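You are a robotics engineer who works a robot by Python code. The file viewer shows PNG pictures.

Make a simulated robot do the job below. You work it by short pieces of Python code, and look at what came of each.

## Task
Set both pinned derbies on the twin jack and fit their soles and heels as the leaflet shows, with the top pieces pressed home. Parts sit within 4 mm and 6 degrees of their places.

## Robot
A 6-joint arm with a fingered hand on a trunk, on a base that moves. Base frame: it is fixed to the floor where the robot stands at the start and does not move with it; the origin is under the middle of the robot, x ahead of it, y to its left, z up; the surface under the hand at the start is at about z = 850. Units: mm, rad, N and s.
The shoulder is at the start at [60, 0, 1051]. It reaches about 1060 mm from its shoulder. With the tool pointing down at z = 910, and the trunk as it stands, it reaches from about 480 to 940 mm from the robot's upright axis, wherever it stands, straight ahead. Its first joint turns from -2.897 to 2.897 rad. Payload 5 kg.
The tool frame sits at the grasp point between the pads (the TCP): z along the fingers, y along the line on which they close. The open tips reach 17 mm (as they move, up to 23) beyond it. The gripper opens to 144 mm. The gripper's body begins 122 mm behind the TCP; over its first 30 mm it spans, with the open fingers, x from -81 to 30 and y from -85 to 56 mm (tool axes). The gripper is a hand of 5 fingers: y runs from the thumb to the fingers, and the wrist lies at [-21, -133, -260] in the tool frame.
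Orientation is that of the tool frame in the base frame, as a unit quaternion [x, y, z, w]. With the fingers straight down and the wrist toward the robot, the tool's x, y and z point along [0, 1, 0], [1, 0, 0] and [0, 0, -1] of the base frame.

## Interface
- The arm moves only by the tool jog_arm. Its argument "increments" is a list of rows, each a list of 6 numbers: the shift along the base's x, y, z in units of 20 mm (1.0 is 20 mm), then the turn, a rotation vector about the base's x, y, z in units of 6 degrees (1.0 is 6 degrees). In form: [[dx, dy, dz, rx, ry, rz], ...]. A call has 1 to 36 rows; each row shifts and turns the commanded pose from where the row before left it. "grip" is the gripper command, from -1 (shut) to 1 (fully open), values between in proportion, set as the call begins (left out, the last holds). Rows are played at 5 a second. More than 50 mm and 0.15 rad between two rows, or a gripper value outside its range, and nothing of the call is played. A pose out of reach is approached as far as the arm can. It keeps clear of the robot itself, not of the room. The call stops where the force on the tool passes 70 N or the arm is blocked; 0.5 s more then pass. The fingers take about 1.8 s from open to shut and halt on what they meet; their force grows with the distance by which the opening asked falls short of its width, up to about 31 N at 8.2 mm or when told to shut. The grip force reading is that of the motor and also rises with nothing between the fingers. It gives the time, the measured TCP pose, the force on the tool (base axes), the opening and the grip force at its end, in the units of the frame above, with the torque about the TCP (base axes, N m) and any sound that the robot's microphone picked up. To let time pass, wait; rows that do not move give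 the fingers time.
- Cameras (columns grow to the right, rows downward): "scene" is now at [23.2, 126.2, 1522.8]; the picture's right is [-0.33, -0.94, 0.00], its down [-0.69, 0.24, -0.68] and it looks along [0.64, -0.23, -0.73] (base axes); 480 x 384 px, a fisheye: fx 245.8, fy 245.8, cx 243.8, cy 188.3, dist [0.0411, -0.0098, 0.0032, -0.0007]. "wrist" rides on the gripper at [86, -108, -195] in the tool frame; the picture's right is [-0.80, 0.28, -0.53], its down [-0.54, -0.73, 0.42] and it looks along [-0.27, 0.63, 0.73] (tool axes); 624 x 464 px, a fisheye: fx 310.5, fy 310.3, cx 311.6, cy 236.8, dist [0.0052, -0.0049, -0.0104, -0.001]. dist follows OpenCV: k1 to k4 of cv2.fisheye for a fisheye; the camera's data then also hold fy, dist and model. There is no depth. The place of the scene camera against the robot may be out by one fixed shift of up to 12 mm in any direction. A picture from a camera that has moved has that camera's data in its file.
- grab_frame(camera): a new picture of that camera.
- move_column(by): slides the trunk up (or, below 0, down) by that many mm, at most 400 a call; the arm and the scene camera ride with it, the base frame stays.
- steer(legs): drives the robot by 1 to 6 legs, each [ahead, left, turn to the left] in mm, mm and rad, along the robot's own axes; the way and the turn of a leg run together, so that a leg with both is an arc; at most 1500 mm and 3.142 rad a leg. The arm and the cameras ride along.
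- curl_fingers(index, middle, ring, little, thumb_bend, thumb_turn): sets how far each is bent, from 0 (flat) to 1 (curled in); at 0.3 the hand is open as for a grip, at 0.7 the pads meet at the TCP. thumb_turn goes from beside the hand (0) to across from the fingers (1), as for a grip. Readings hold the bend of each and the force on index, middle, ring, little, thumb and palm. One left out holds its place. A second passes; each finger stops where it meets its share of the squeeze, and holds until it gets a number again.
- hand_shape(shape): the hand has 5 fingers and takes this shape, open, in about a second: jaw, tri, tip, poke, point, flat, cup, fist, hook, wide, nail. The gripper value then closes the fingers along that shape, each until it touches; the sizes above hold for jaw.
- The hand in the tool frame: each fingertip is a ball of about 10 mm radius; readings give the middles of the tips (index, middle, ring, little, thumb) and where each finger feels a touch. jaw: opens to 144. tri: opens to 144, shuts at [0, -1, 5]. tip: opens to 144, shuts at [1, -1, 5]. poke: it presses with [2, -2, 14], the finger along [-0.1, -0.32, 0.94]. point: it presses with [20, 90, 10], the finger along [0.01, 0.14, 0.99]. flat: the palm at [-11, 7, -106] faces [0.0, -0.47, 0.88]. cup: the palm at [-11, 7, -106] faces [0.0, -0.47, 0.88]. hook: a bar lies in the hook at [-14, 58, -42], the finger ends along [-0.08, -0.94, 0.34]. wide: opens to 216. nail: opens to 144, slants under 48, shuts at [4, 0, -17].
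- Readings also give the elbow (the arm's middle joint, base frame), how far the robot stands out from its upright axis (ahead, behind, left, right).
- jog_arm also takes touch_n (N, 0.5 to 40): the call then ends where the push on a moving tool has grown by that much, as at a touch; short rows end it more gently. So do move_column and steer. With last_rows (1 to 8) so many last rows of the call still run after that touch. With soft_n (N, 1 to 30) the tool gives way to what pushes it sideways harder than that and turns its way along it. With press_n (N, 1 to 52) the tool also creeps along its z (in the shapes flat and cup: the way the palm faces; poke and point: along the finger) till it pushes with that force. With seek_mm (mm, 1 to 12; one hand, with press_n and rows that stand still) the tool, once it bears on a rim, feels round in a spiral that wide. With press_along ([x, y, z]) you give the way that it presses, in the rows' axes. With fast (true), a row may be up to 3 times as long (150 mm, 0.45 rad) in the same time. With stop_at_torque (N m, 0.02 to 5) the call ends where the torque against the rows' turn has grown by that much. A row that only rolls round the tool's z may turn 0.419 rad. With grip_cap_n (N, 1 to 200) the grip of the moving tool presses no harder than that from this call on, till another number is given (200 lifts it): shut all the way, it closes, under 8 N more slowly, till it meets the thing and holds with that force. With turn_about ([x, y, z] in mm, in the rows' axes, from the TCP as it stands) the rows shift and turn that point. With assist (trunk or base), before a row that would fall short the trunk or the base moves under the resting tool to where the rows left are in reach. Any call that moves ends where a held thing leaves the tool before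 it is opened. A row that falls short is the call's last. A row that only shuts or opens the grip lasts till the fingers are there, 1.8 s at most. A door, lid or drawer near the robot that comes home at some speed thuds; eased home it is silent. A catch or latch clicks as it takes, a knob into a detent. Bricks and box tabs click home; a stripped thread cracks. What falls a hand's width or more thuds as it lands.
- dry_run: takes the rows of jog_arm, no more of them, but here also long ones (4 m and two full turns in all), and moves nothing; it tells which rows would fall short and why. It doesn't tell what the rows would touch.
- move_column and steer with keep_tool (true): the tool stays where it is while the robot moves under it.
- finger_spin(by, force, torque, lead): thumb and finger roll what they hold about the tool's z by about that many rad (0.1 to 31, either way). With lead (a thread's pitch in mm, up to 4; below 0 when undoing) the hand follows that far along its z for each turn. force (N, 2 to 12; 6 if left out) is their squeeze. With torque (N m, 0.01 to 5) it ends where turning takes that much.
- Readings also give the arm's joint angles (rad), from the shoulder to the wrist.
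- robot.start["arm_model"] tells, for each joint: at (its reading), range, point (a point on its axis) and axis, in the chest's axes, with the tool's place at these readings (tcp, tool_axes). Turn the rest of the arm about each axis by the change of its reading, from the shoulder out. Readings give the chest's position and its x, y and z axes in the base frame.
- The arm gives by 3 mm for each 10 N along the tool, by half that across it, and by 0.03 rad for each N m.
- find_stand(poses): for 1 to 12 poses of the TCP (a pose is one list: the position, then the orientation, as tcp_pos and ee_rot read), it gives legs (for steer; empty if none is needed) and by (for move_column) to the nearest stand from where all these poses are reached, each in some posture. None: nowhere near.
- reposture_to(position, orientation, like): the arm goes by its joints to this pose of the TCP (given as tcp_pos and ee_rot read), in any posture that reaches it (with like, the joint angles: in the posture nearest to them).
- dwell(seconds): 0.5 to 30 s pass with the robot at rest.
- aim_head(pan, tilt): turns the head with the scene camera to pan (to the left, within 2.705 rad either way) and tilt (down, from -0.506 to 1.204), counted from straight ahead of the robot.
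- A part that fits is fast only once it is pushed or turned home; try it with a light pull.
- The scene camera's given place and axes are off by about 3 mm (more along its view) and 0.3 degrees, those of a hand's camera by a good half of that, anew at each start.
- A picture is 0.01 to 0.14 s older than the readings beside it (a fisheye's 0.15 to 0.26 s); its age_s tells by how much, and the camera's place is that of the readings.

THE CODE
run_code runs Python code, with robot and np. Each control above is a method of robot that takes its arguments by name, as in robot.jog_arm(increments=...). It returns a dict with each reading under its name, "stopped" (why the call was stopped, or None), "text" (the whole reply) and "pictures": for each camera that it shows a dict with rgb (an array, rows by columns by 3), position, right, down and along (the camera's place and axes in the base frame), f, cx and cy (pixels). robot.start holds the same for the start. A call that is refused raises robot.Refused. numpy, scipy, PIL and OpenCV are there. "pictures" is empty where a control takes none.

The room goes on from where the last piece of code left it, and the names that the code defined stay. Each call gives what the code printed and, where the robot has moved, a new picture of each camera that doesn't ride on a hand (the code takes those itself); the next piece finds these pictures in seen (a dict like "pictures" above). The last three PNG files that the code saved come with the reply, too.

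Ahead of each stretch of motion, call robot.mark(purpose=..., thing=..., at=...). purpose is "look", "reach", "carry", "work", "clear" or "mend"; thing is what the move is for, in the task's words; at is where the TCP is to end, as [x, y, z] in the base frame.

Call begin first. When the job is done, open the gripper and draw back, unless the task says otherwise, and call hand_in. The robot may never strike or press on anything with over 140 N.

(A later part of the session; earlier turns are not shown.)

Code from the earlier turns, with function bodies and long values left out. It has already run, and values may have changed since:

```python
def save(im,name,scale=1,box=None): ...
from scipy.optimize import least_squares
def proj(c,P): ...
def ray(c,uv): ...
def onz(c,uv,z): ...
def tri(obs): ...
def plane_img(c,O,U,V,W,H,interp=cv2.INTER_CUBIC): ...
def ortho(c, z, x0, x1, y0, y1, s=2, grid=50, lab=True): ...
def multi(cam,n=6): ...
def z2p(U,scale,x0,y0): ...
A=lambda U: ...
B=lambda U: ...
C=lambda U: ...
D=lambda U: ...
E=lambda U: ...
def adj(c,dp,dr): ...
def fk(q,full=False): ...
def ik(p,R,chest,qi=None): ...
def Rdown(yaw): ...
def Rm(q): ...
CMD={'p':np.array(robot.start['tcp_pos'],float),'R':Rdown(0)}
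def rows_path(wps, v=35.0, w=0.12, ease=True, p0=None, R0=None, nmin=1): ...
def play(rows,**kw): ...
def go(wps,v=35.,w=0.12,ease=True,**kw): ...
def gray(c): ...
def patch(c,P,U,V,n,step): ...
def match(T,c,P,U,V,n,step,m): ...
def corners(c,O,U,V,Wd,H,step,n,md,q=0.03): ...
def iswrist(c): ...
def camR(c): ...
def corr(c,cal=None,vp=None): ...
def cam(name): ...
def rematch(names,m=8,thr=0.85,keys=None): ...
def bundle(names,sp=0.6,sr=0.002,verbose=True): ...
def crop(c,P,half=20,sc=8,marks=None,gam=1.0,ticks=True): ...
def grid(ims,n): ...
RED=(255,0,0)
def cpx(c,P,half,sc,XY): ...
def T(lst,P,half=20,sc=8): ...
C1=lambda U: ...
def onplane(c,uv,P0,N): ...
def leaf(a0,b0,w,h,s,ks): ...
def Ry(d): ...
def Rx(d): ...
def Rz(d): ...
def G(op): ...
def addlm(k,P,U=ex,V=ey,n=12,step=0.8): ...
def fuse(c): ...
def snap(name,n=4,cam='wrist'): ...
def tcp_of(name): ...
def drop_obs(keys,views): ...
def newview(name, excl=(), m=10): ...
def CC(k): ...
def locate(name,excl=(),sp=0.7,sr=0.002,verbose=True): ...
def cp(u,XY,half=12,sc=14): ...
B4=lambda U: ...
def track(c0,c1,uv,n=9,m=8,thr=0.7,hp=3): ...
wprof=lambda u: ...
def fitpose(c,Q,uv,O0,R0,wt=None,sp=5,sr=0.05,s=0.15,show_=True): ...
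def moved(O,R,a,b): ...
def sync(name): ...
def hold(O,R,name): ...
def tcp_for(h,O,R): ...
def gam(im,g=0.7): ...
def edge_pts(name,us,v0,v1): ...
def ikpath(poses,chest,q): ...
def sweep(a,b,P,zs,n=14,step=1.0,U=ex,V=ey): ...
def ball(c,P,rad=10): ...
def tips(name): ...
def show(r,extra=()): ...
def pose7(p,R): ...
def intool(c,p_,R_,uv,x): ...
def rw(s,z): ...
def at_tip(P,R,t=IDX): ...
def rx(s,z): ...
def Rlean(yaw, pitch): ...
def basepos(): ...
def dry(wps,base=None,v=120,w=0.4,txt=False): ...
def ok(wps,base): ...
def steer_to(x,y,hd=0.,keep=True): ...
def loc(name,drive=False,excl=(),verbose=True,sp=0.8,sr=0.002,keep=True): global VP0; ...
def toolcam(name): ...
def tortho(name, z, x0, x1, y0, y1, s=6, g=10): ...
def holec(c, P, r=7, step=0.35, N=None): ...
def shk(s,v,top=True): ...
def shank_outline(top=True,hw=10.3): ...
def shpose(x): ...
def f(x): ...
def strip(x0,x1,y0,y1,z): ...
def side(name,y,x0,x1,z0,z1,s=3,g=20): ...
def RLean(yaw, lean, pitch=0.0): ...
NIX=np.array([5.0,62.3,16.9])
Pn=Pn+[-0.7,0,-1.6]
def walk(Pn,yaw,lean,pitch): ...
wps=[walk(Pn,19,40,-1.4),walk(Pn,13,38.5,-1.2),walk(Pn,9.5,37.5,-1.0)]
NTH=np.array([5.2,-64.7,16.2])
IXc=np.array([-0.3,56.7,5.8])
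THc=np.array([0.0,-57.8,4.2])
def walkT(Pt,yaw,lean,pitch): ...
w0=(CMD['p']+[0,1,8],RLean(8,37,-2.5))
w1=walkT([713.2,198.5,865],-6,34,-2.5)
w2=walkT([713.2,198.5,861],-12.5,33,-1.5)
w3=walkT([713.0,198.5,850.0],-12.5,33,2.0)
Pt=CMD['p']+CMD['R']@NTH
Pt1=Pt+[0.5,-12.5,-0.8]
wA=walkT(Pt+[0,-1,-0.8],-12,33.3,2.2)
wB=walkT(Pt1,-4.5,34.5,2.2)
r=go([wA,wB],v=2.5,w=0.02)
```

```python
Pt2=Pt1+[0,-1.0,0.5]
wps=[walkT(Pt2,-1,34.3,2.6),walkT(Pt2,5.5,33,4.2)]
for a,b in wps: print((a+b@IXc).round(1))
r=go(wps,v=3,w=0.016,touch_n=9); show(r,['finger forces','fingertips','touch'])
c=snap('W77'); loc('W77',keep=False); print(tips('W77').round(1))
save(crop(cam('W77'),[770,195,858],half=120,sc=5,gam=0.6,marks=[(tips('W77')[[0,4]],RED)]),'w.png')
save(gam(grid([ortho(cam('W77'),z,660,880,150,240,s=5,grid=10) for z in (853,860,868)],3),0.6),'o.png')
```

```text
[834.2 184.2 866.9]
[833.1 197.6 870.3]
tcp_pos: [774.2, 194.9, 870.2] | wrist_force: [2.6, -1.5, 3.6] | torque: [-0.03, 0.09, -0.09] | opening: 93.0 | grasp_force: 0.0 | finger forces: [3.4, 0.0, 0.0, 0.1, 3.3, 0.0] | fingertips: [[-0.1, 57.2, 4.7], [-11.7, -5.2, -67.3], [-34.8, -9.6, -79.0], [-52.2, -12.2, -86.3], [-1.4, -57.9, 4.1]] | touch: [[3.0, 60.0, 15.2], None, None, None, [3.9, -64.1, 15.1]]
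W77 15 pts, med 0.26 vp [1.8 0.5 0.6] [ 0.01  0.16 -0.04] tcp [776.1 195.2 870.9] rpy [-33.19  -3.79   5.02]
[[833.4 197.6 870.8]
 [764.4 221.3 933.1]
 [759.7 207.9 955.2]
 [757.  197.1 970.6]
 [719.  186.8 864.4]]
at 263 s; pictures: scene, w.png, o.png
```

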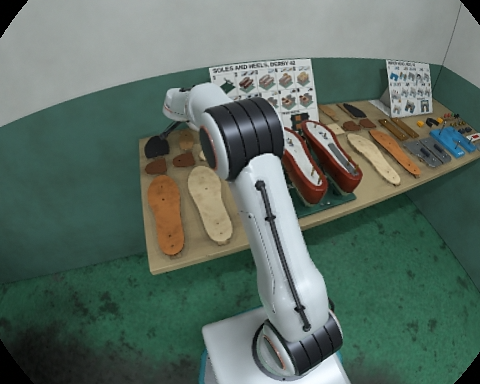

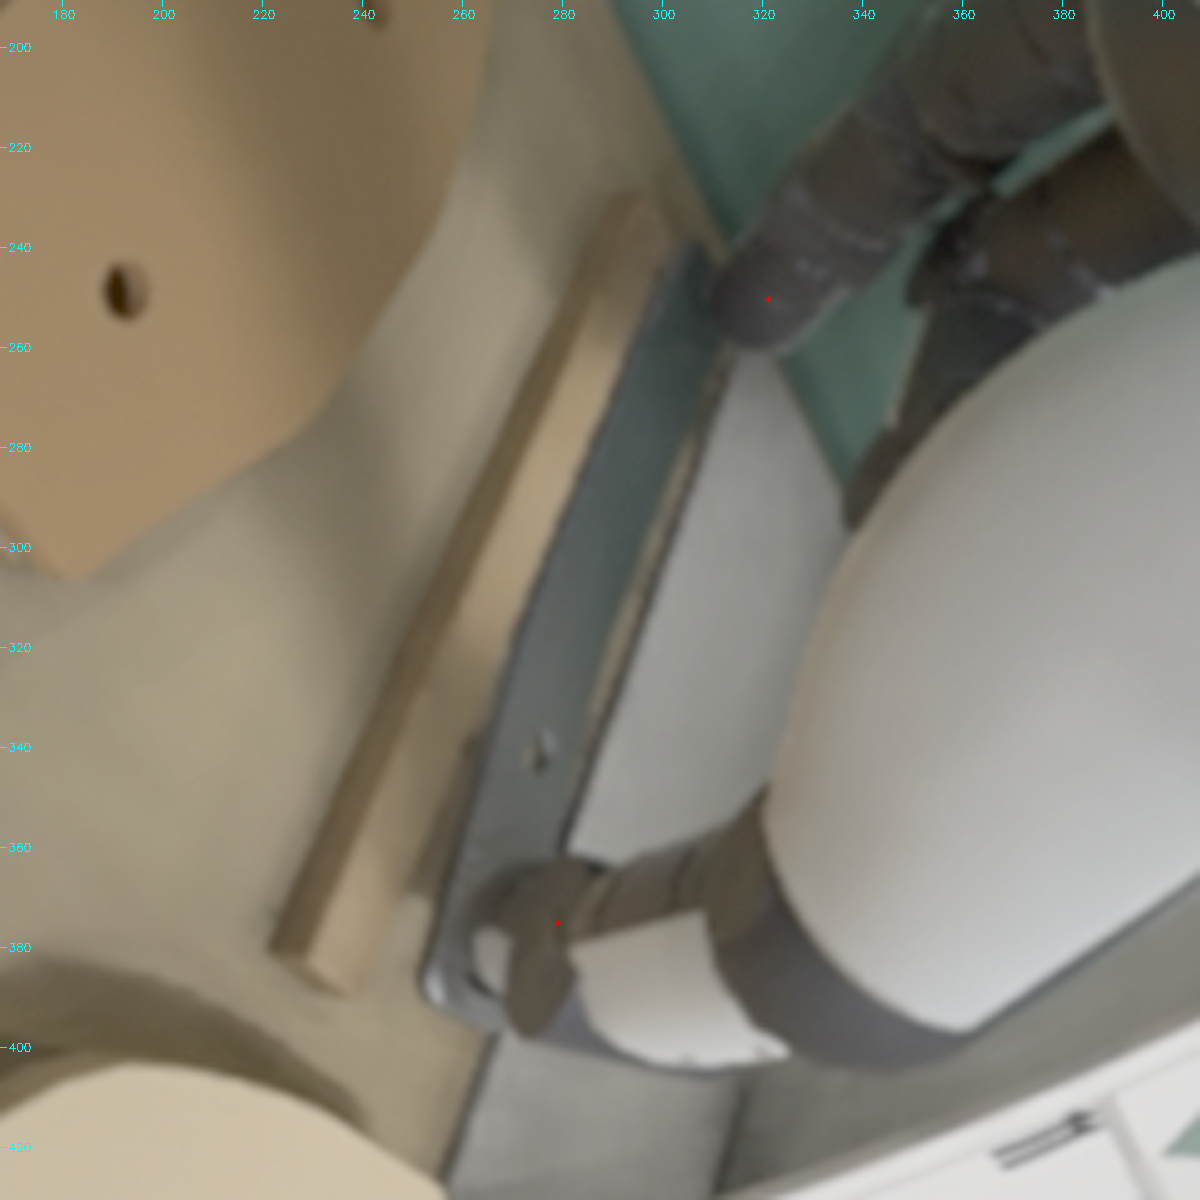

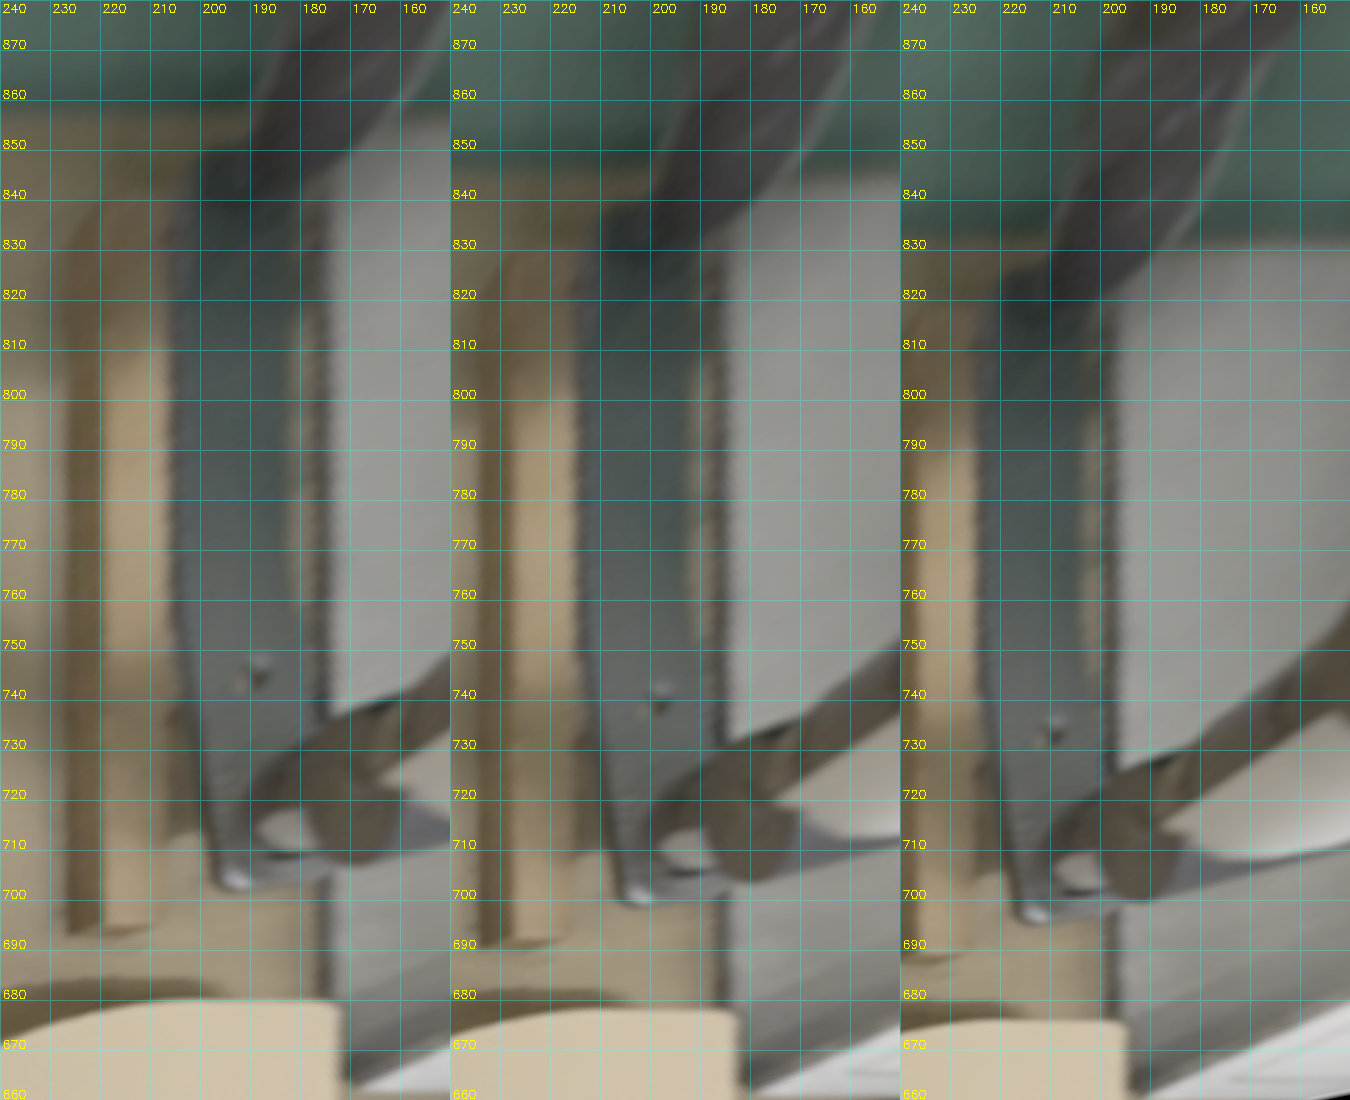

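```python
VP0=np.array([0.8,-0.2,0.3,0,0,0.]); sync('W77')
IXo=np.array([0.3,77.3,4.6]); THo=np.array([0.0,-78.7,3.4])
def pinchpose(Pi,Pth,lean,IX,TH):
    # hand pose that puts the index ball at Pi and the thumb ball toward Pth
    d=np.array(Pi,float)-np.array(Pth,float)
    def f(x): 
        v=RLean(x[0],lean,x[1])@(IX-TH); return v/np.linalg.norm(v)-d/np.linalg.norm(d)
    x=least_squares(f,[np.degrees(np.arctan2(d[1],d[0])),0]).x; R_=RLean(x[0],lean,x[1])
    return (np.array(Pi,float)+np.array(Pth,float))/2-R_@(IX+TH)/2,R_
wU=pinchpose([850.3,203.3,868],[695.6,185,867.5],32.5,IXo,THo)
wD=pinchpose([850.3,203.3,860.0],[695.6,185,860.6],32.5,IXo,THo)
print(wU[0],wD[0],dry([wU,wD]))
r=go([(CMD['p']+[0,0,4.0],CMD['R'])],v=2.5,ease=False); show(r,['finger forces'])
r=go([wU],v=3,w=0.025,grip=G(135.5),ease=False); show(r,['finger forces'])
r=go([wD],v=2.2,touch_n=5,ease=False); show(r,['finger forces','fingertips','touch'])
c=snap('W78'); loc('W78',keep=False); print(tips('W78').round(1))
save(crop(cam('W78'),[770,195,858],half=125,sc=5,gam=0.6,marks=[(tips('W78')[[0,4]],RED)]),'w.png')
save(gam(grid([ortho(cam('W78'),z,660,880,150,240,s=5,grid=10) for z in (853,856.5,862)],3),0.6),'o.png')
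```

```text
[773.36545165 196.23760759 871.21147287] [773.38970005 196.24053787 863.75670584] every row is in reach
tcp_pos: [773.5, 196.8, 873.1] | wrist_force: [-0.3, -0.8, -0.1] | torque: [0.0, -0.01, 0.0] | opening: 93.5 | grasp_force: 0.0 | finger forces: [0.2, 0.0, 0.0, 0.0, 0.4, 0.0]
tcp_pos: [772.7, 198.3, 869.7] | wrist_force: [0.3, -1.0, -0.3] | torque: [0.02, 0.01, 0.0] | opening: 134.4 | grasp_force: 0.0 | finger forces: [0.1, 0.1, 0.0, 0.1, 0.0, 0.0]
stopped: stopped in row 4: the force on the tool changed by as much as was asked; the commanded pose now lies on the row's line, as far along as the tool got | tcp_pos: [771.4, 197.4, 865.9] | wrist_force: [0.1, -0.1, 2.7] | torque: [-0.03, 0.21, 0.03] | opening: 132.7 | grasp_force: 0.0 | finger forces: [0.1, 0.0, 0.1, 0.1, 2.9, 0.0] | fingertips: [[0.3, 76.1, 6.2], [-11.7, -5.2, -67.3], [-34.8, -9.6, -79.0], [-52.2, -12.2, -86.3], [-0.8, -78.7, 3.0]] | touch: [None, None, None, None, [4.5, -80.0, 11.1]]
W78 14 pts, med 0.21 vp [ 0.8  0.2 -0.3] [ 0.11  0.08 -0.07] tcp [773.1 197.  865.2] rpy [-32.33  -0.23   7.47]
[[849.  203.9 860.1]
 [764.3 222.2 928.3]
 [761.6 208.5 950.6]
 [760.4 197.4 966. ]
 [695.4 184.5 862.8]]
at 267 s; pictures: scene, w.png, o.png
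```

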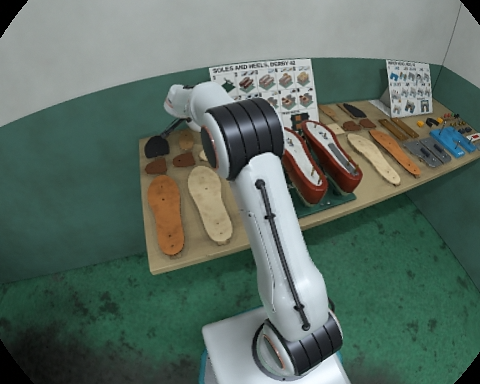

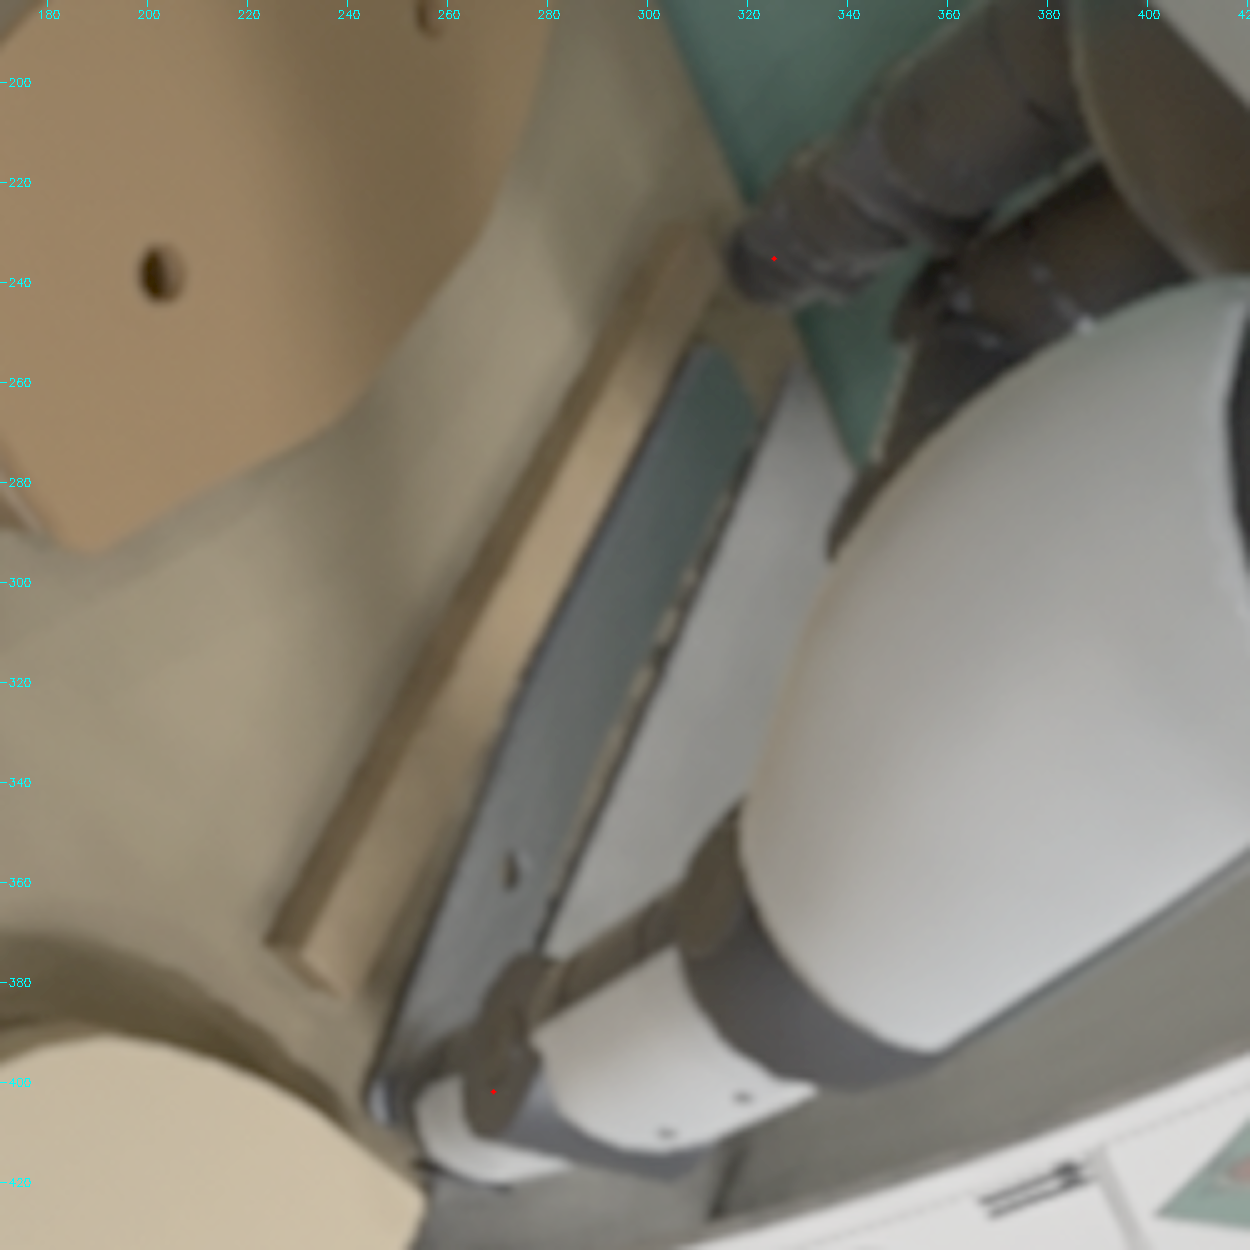

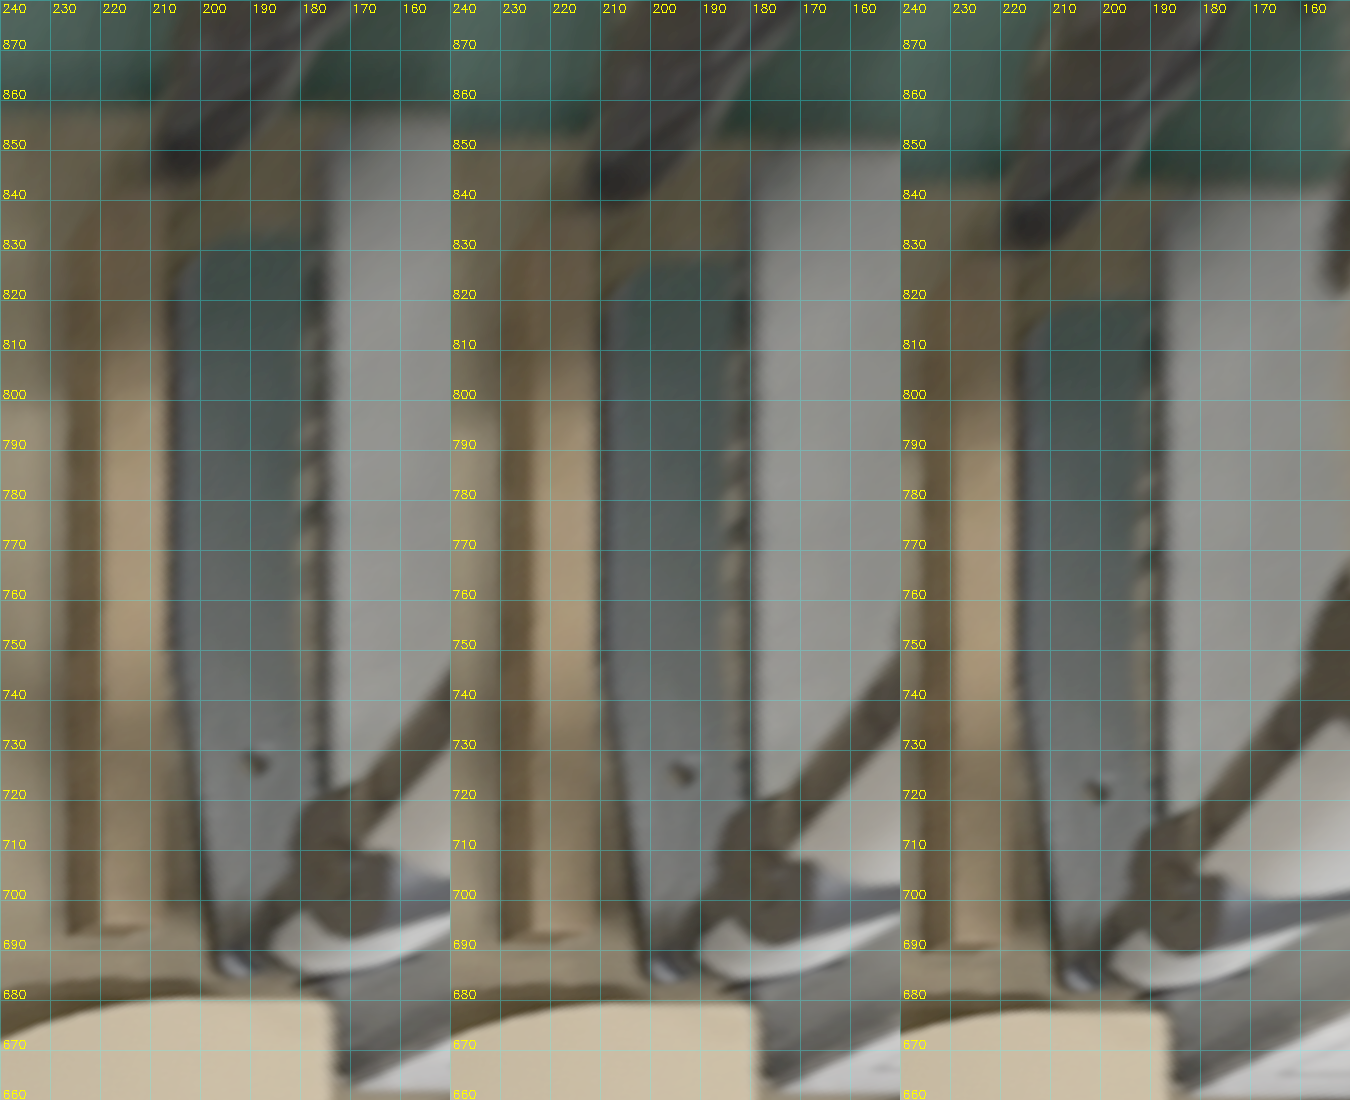

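```python
sync('W78')
tp=tips('W78')
wC=pinchpose([849.0,203.9,860.9],[695.4,184.7,861.0],32.5,np.array([0.3,76.5,5.4]),np.array([-0.5,-78.7,3.2]))
print(wC[0])
r=go([wC],v=2,ease=False); show(r,['finger forces'])
r=play(np.zeros((6,6)),grip=G(109),grip_cap_n=4); show(r,['finger forces','fingertips','touch'])
c=snap('W79'); loc('W79',keep=False); print(tips('W79').round(1))
save(crop(cam('W79'),[770,195,858],half=125,sc=5,gam=0.6,marks=[(tips('W79')[[0,4]],RED)]),'w.png')
save(gam(grid([ortho(cam('W79'),z,660,880,150,240,s=5,grid=10) for z in (853,856.5,862)],3),0.6),'o.png')
```

```text
[772.93626566 196.80884152 864.53798371]
tcp_pos: [770.4, 196.7, 865.3] | wrist_force: [-1.1, -1.5, 4.9] | torque: [-0.04, 0.43, 0.05] | opening: 130.6 | grasp_force: 0.0 | finger forces: [0.1, 0.0, 0.0, 0.0, 4.8, 0.0]
tcp_pos: [771.4, 196.7, 865.6] | wrist_force: [-2.7, 1.3, 5.5] | torque: [-0.04, 0.38, -0.1] | opening: 125.4 | grasp_force: 3.8 | finger forces: [0.3, 0.1, 0.0, 0.0, 6.8, 0.0] | fingertips: [[0.3, 69.8, 7.5], [-12.2, -3.9, -78.1], [-34.9, -7.4, -88.8], [-53.2, -9.2, -95.9], [-2.8, -72.4, 4.0]] | touch: [None, None, None, None, [1.0, -76.5, 14.5]]
W79 14 pts, med 0.26 vp [ 0.2  0.4 -0.4] [-0.1   0.03 -0.  ] tcp [772.  197.1 864.9] rpy [-32.76  -0.59   7.03]
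[[841.8 201.8 859.2]
 [763.5 228.3 937.2]
 [761.4 214.6 958.4]
 [760.9 202.9 974.3]
 [700.8 183.7 862.3]]
at 276 s; pictures: scene, w.png, o.png
```

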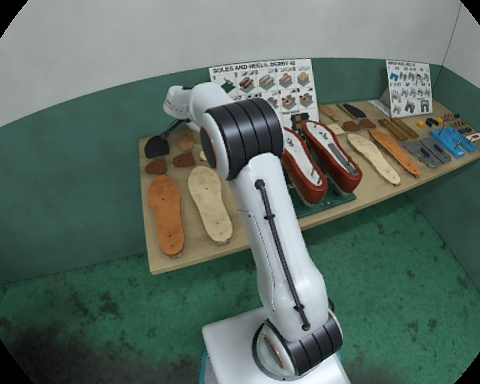

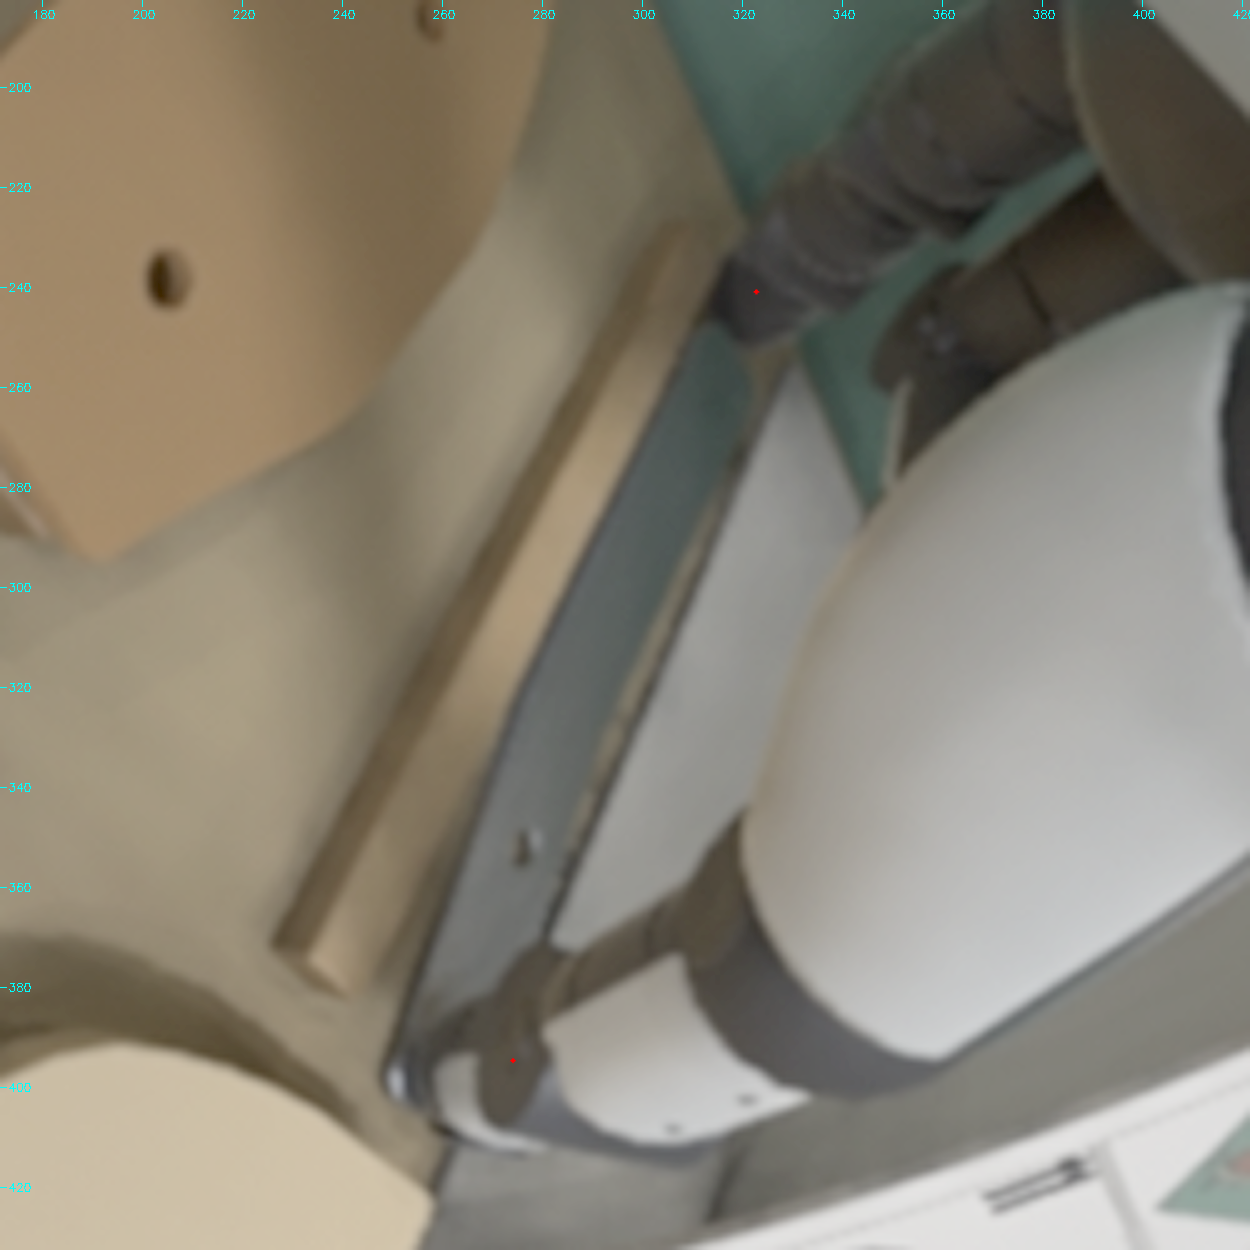

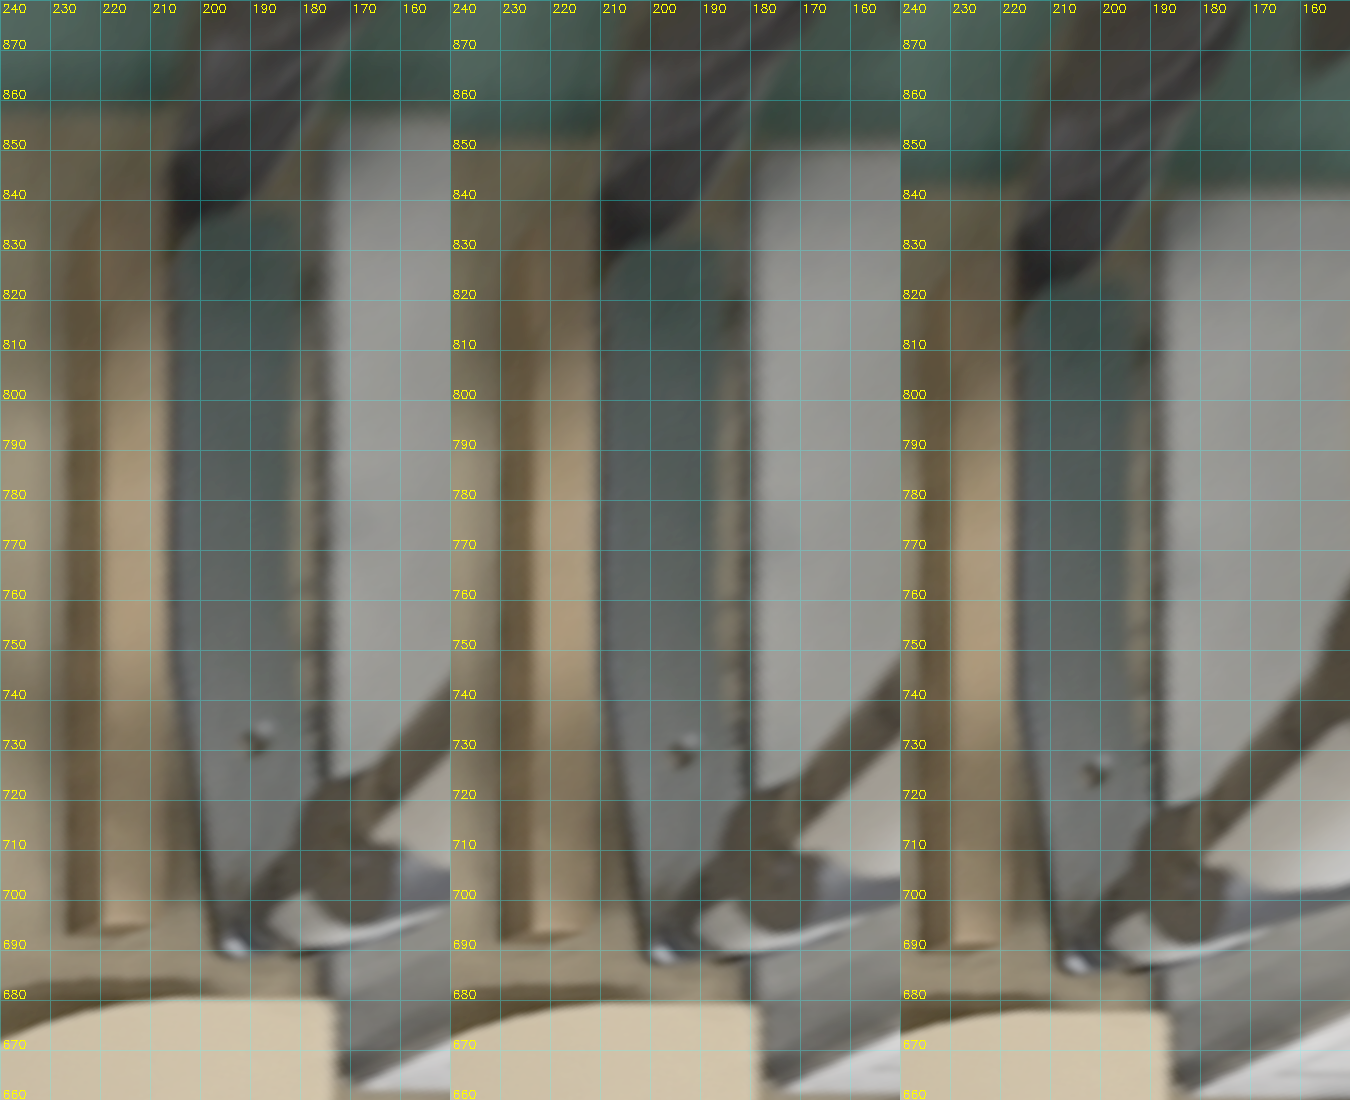

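```python
def rot_about(P,dR,shift=(0,0,0),p=None,R=None):
    p=CMD['p'] if p is None else p; R=CMD['R'] if R is None else R
    return (np.array(P)+dR@(p-np.array(P))+np.array(shift),dR@R)
wC2=rot_about([701,184,862],Rz(7)@Ry(-0.5)@Rz(-7),(0,0,0.4))
rows=np.vstack([rows_path([wC2],v=2,ease=False),np.zeros((5,6))])
r=play(rows,grip=G(107),grip_cap_n=6); show(r,['finger forces','fingertips','touch'])
c=snap('W80'); loc('W80',keep=False); print(tips('W80').round(1))
save(crop(cam('W80'),[770,195,858],half=125,sc=5,gam=0.6,marks=[(tips('W80')[[0,4]],RED)]),'w.png')
save(gam(grid([ortho(cam('W80'),z,660,880,150,240,s=5,grid=10) for z in (853,856.5,862)],3),0.6),'o.png')
```

```text
tcp_pos: [770.5, 197.7, 865.0] | wrist_force: [-2.8, -0.2, 5.1] | torque: [-0.06, 0.45, -0.14] | opening: 125.3 | grasp_force: 5.4 | finger forces: [0.2, 0.1, 0.0, 0.0, 7.5, 0.0] | fingertips: [[-0.2, 65.2, 8.1], [-12.0, -2.5, -83.5], [-35.9, -6.4, -93.2], [-51.5, -7.8, -99.9], [-3.4, -69.8, 4.8]] | touch: [None, None, None, None, [0.4, -74.7, 13.4]]
W80 16 pts, med 0.26 vp [ 0.6 -0.1  0.4] [ 0.    0.05 -0.07] tcp [771.6 196.7 865.5] rpy [-32.71  -0.86   7.16]
[[837.  200.3 859.8]
 [763.7 231.  942.2]
 [761.3 215.7 963.2]
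 [760.9 206.1 977.3]
 [703.1 182.6 862.3]]
at 279 s; pictures: scene, w.png, o.png
```

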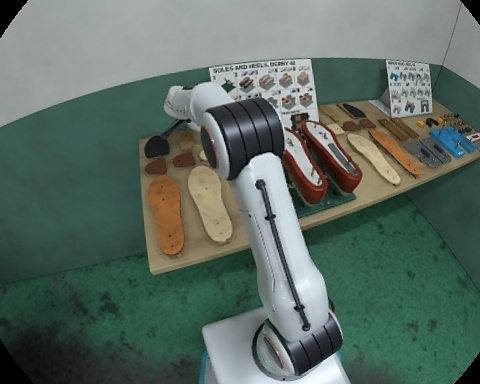

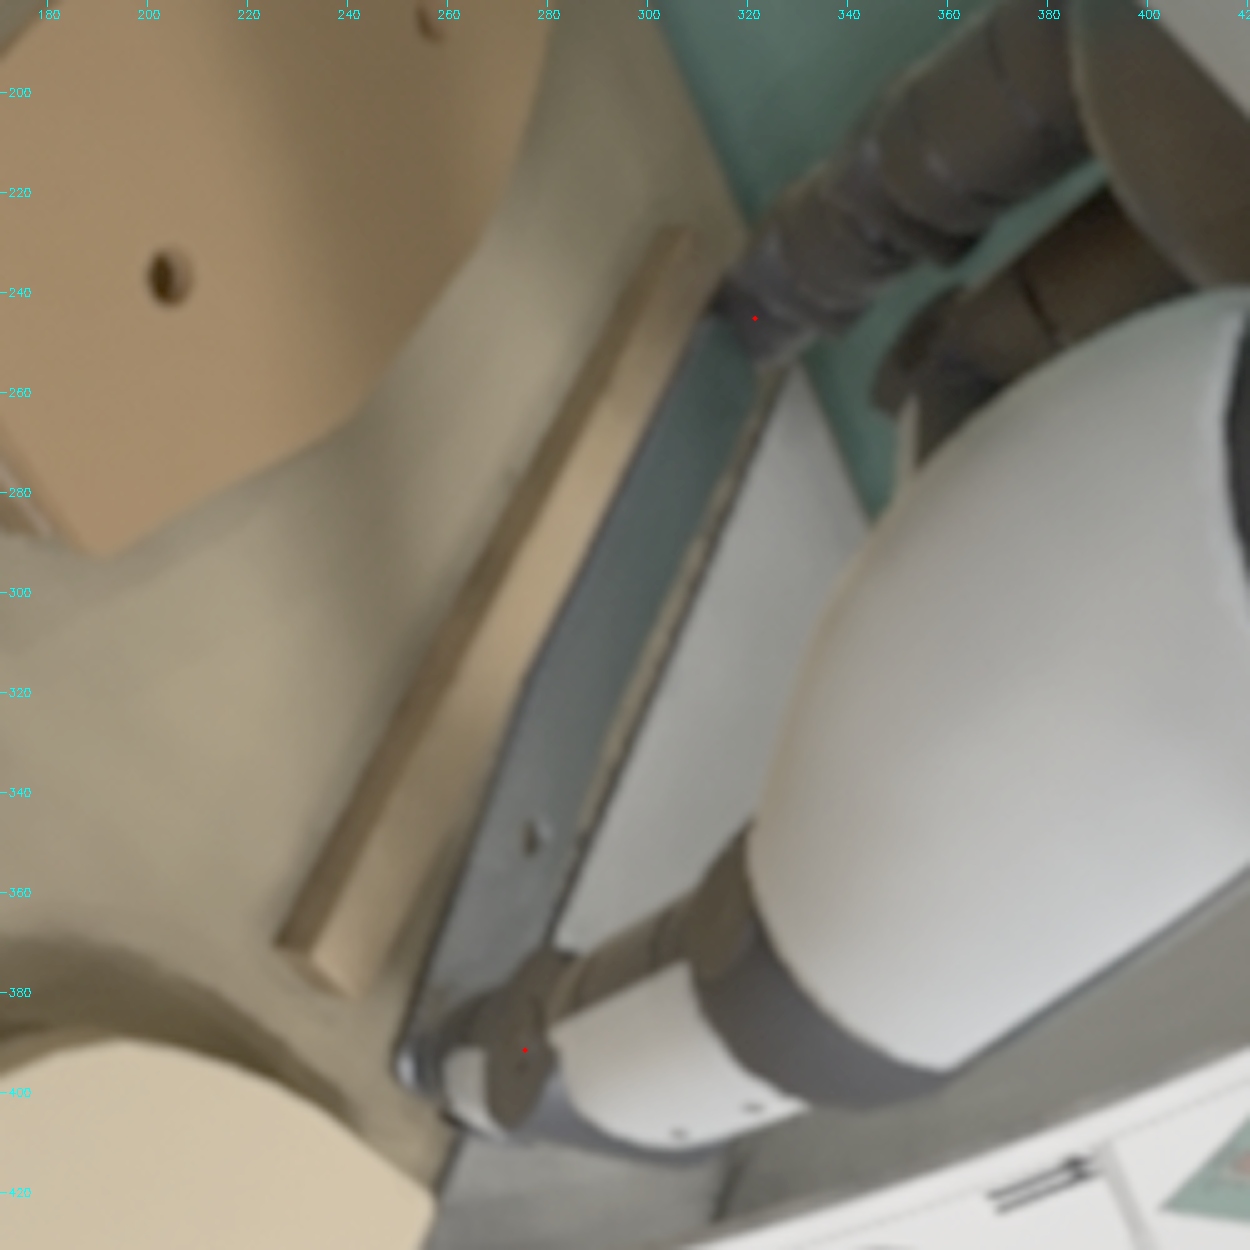

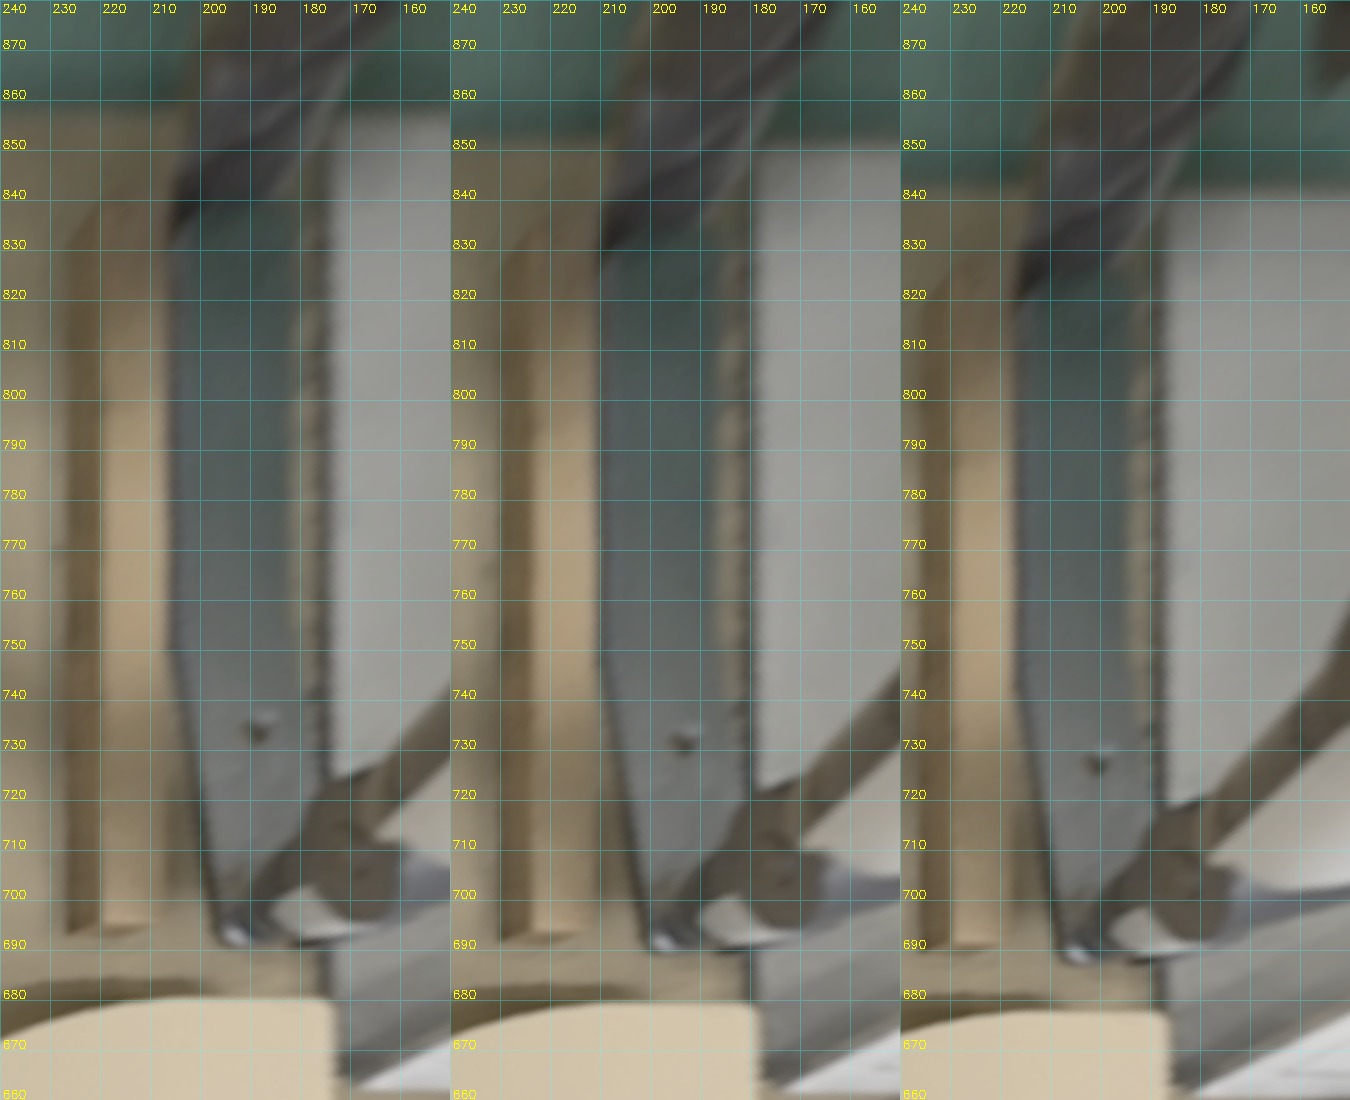

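```python
rows=np.vstack([[-0.5/20,0,0.2/20,0,0,0],np.zeros((4,6))])
r=play(rows,grip=G(103),grip_cap_n=9); show(r,['finger forces','fingertips','touch'])
c=snap('W81'); loc('W81',keep=False); print(tips('W81').round(1))
save(crop(cam('W81'),[770,195,858],half=125,sc=5,gam=0.6,marks=[(tips('W81')[[0,4]],RED)]),'w.png')
```

```text
tcp_pos: [770.3, 198.4, 866.2] | wrist_force: [-2.1, 0.7, 4.1] | torque: [-0.11, 0.3, -0.04] | opening: 118.2 | grasp_force: 8.7 | finger forces: [5.0, 0.0, 0.1, 0.1, 10.0, 0.0] | fingertips: [[-0.2, 65.7, 7.4], [-12.0, -2.5, -83.5], [-35.9, -6.4, -93.2], [-51.5, -7.8, -99.9], [-2.6, -68.6, 3.9]] | touch: [[0.3, 57.9, 5.3], None, None, None, [-1.1, -75.2, 14.5]]
W81 15 pts, med 0.19 vp [ 0.6 -0.6  0. ] [ 0.01  0.09 -0.09] tcp [770.8 196.5 865.9] rpy [-32.67  -0.91   7.2 ]
[[836.5 200.6 860.8]
 [762.7 230.7 942.6]
 [760.3 215.5 963.6]
 [759.9 205.8 977.6]
 [703.3 183.7 862.9]]
at 280 s; pictures: scene, w.png
```

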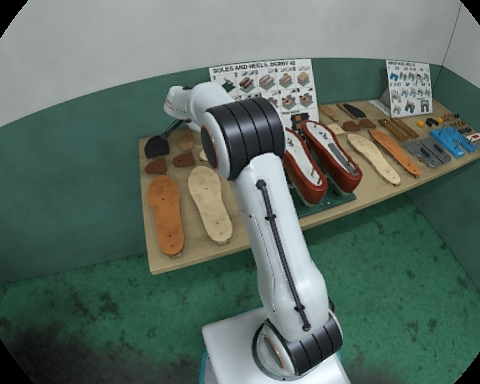

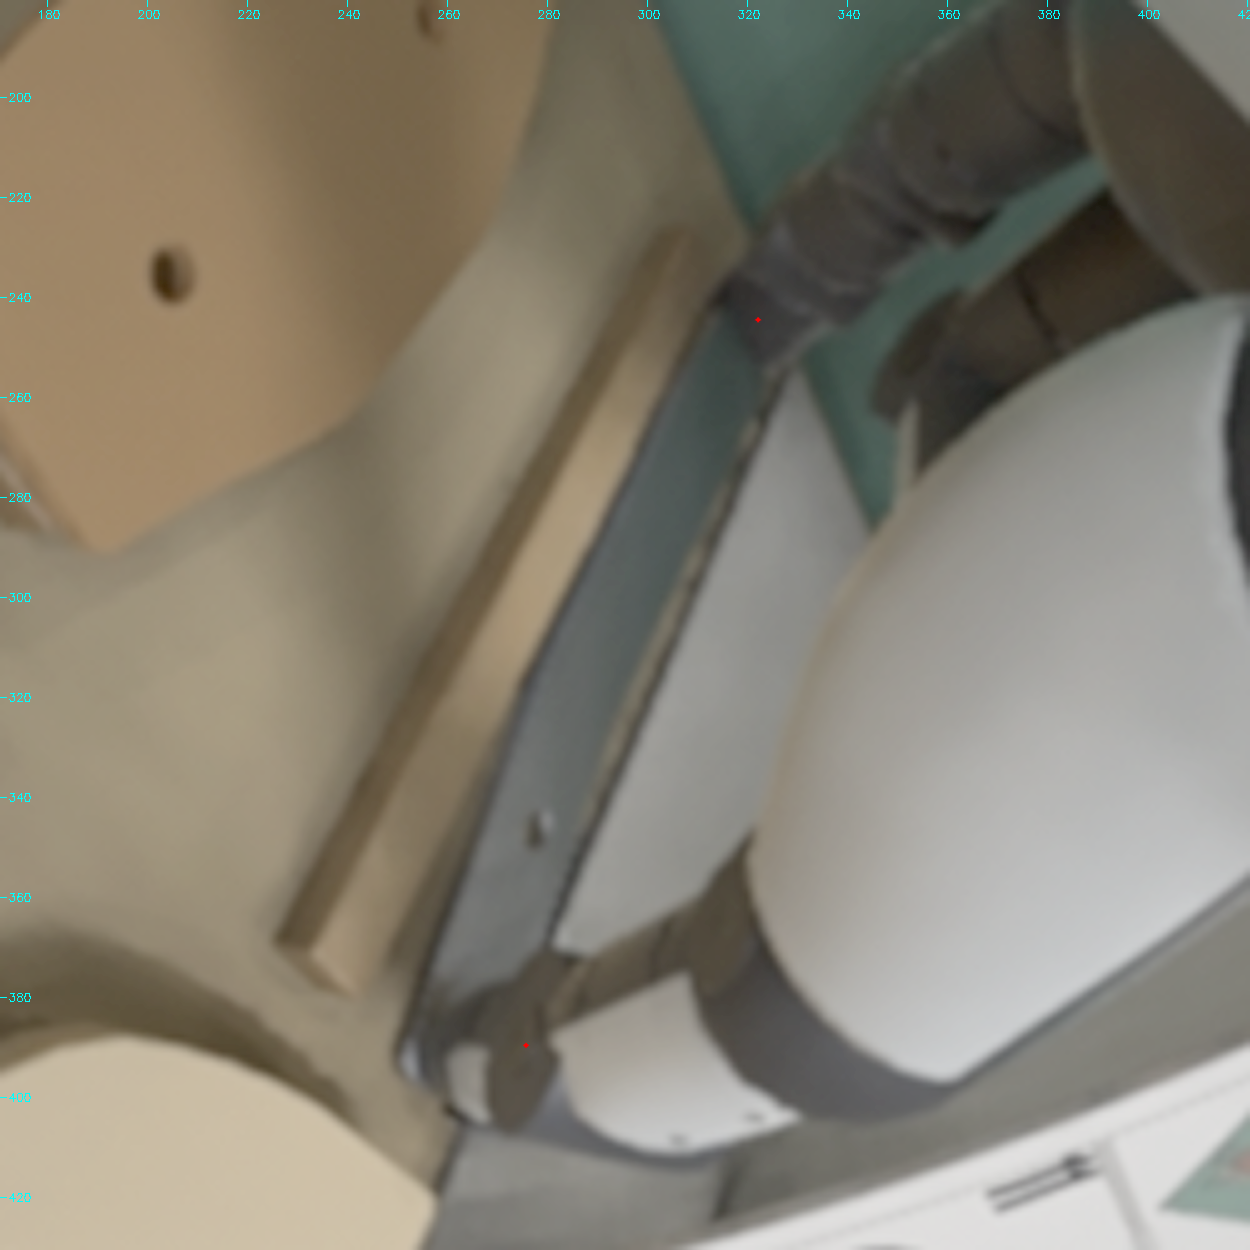

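```python
H0=np.array([692.5,184.0,849.4]); Rs0=Rz(7.1)
p0c,R0c=CMD['p'].copy(),CMD['R'].copy()
def shank_hand(Hn,psi,pit):
    D_=Rz(psi)@Ry(-pit)@Rs0.T
    return (np.array(Hn,float)+D_@(p0c-H0),D_@R0c)
wps=[shank_hand([692.5,184,849.4],7.1,3.2),shank_hand([696,185,849.4],13,6.5),shank_hand([702,186,849.4],20,10.8),shank_hand([709,187,849.4],27,13.8)]
print(dry(wps))
r=go(wps[:1],v=2.5,w=0.018,ease=False); show(r,['finger forces','touch'])
c=snap('W82'); loc('W82',keep=False)
ims=[crop(cam(k),[290,320],half=110,sc=4,gam=0.6) for k in('W81','W82')]
save(grid(ims,2),'w.png')
```

```text
every row is in reach
tcp_pos: [769.5, 197.3, 870.6] | wrist_force: [-1.6, -0.9, 2.3] | torque: [0.02, 0.18, -0.04] | opening: 117.6 | grasp_force: 8.5 | finger forces: [5.7, 0.0, 0.0, 0.0, 9.2, 0.0] | touch: [[0.5, 58.8, 4.9], None, None, None, [0.9, -75.3, 13.7]]
W82 15 pts, med 0.22 vp [ 0.5 -0.9  0.3] [-0.09  0.12 -0.11] tcp [769.9 196.5 870.6] rpy [-32.64  -4.3    7.22]
at 281 s; pictures: scene, w.png
```

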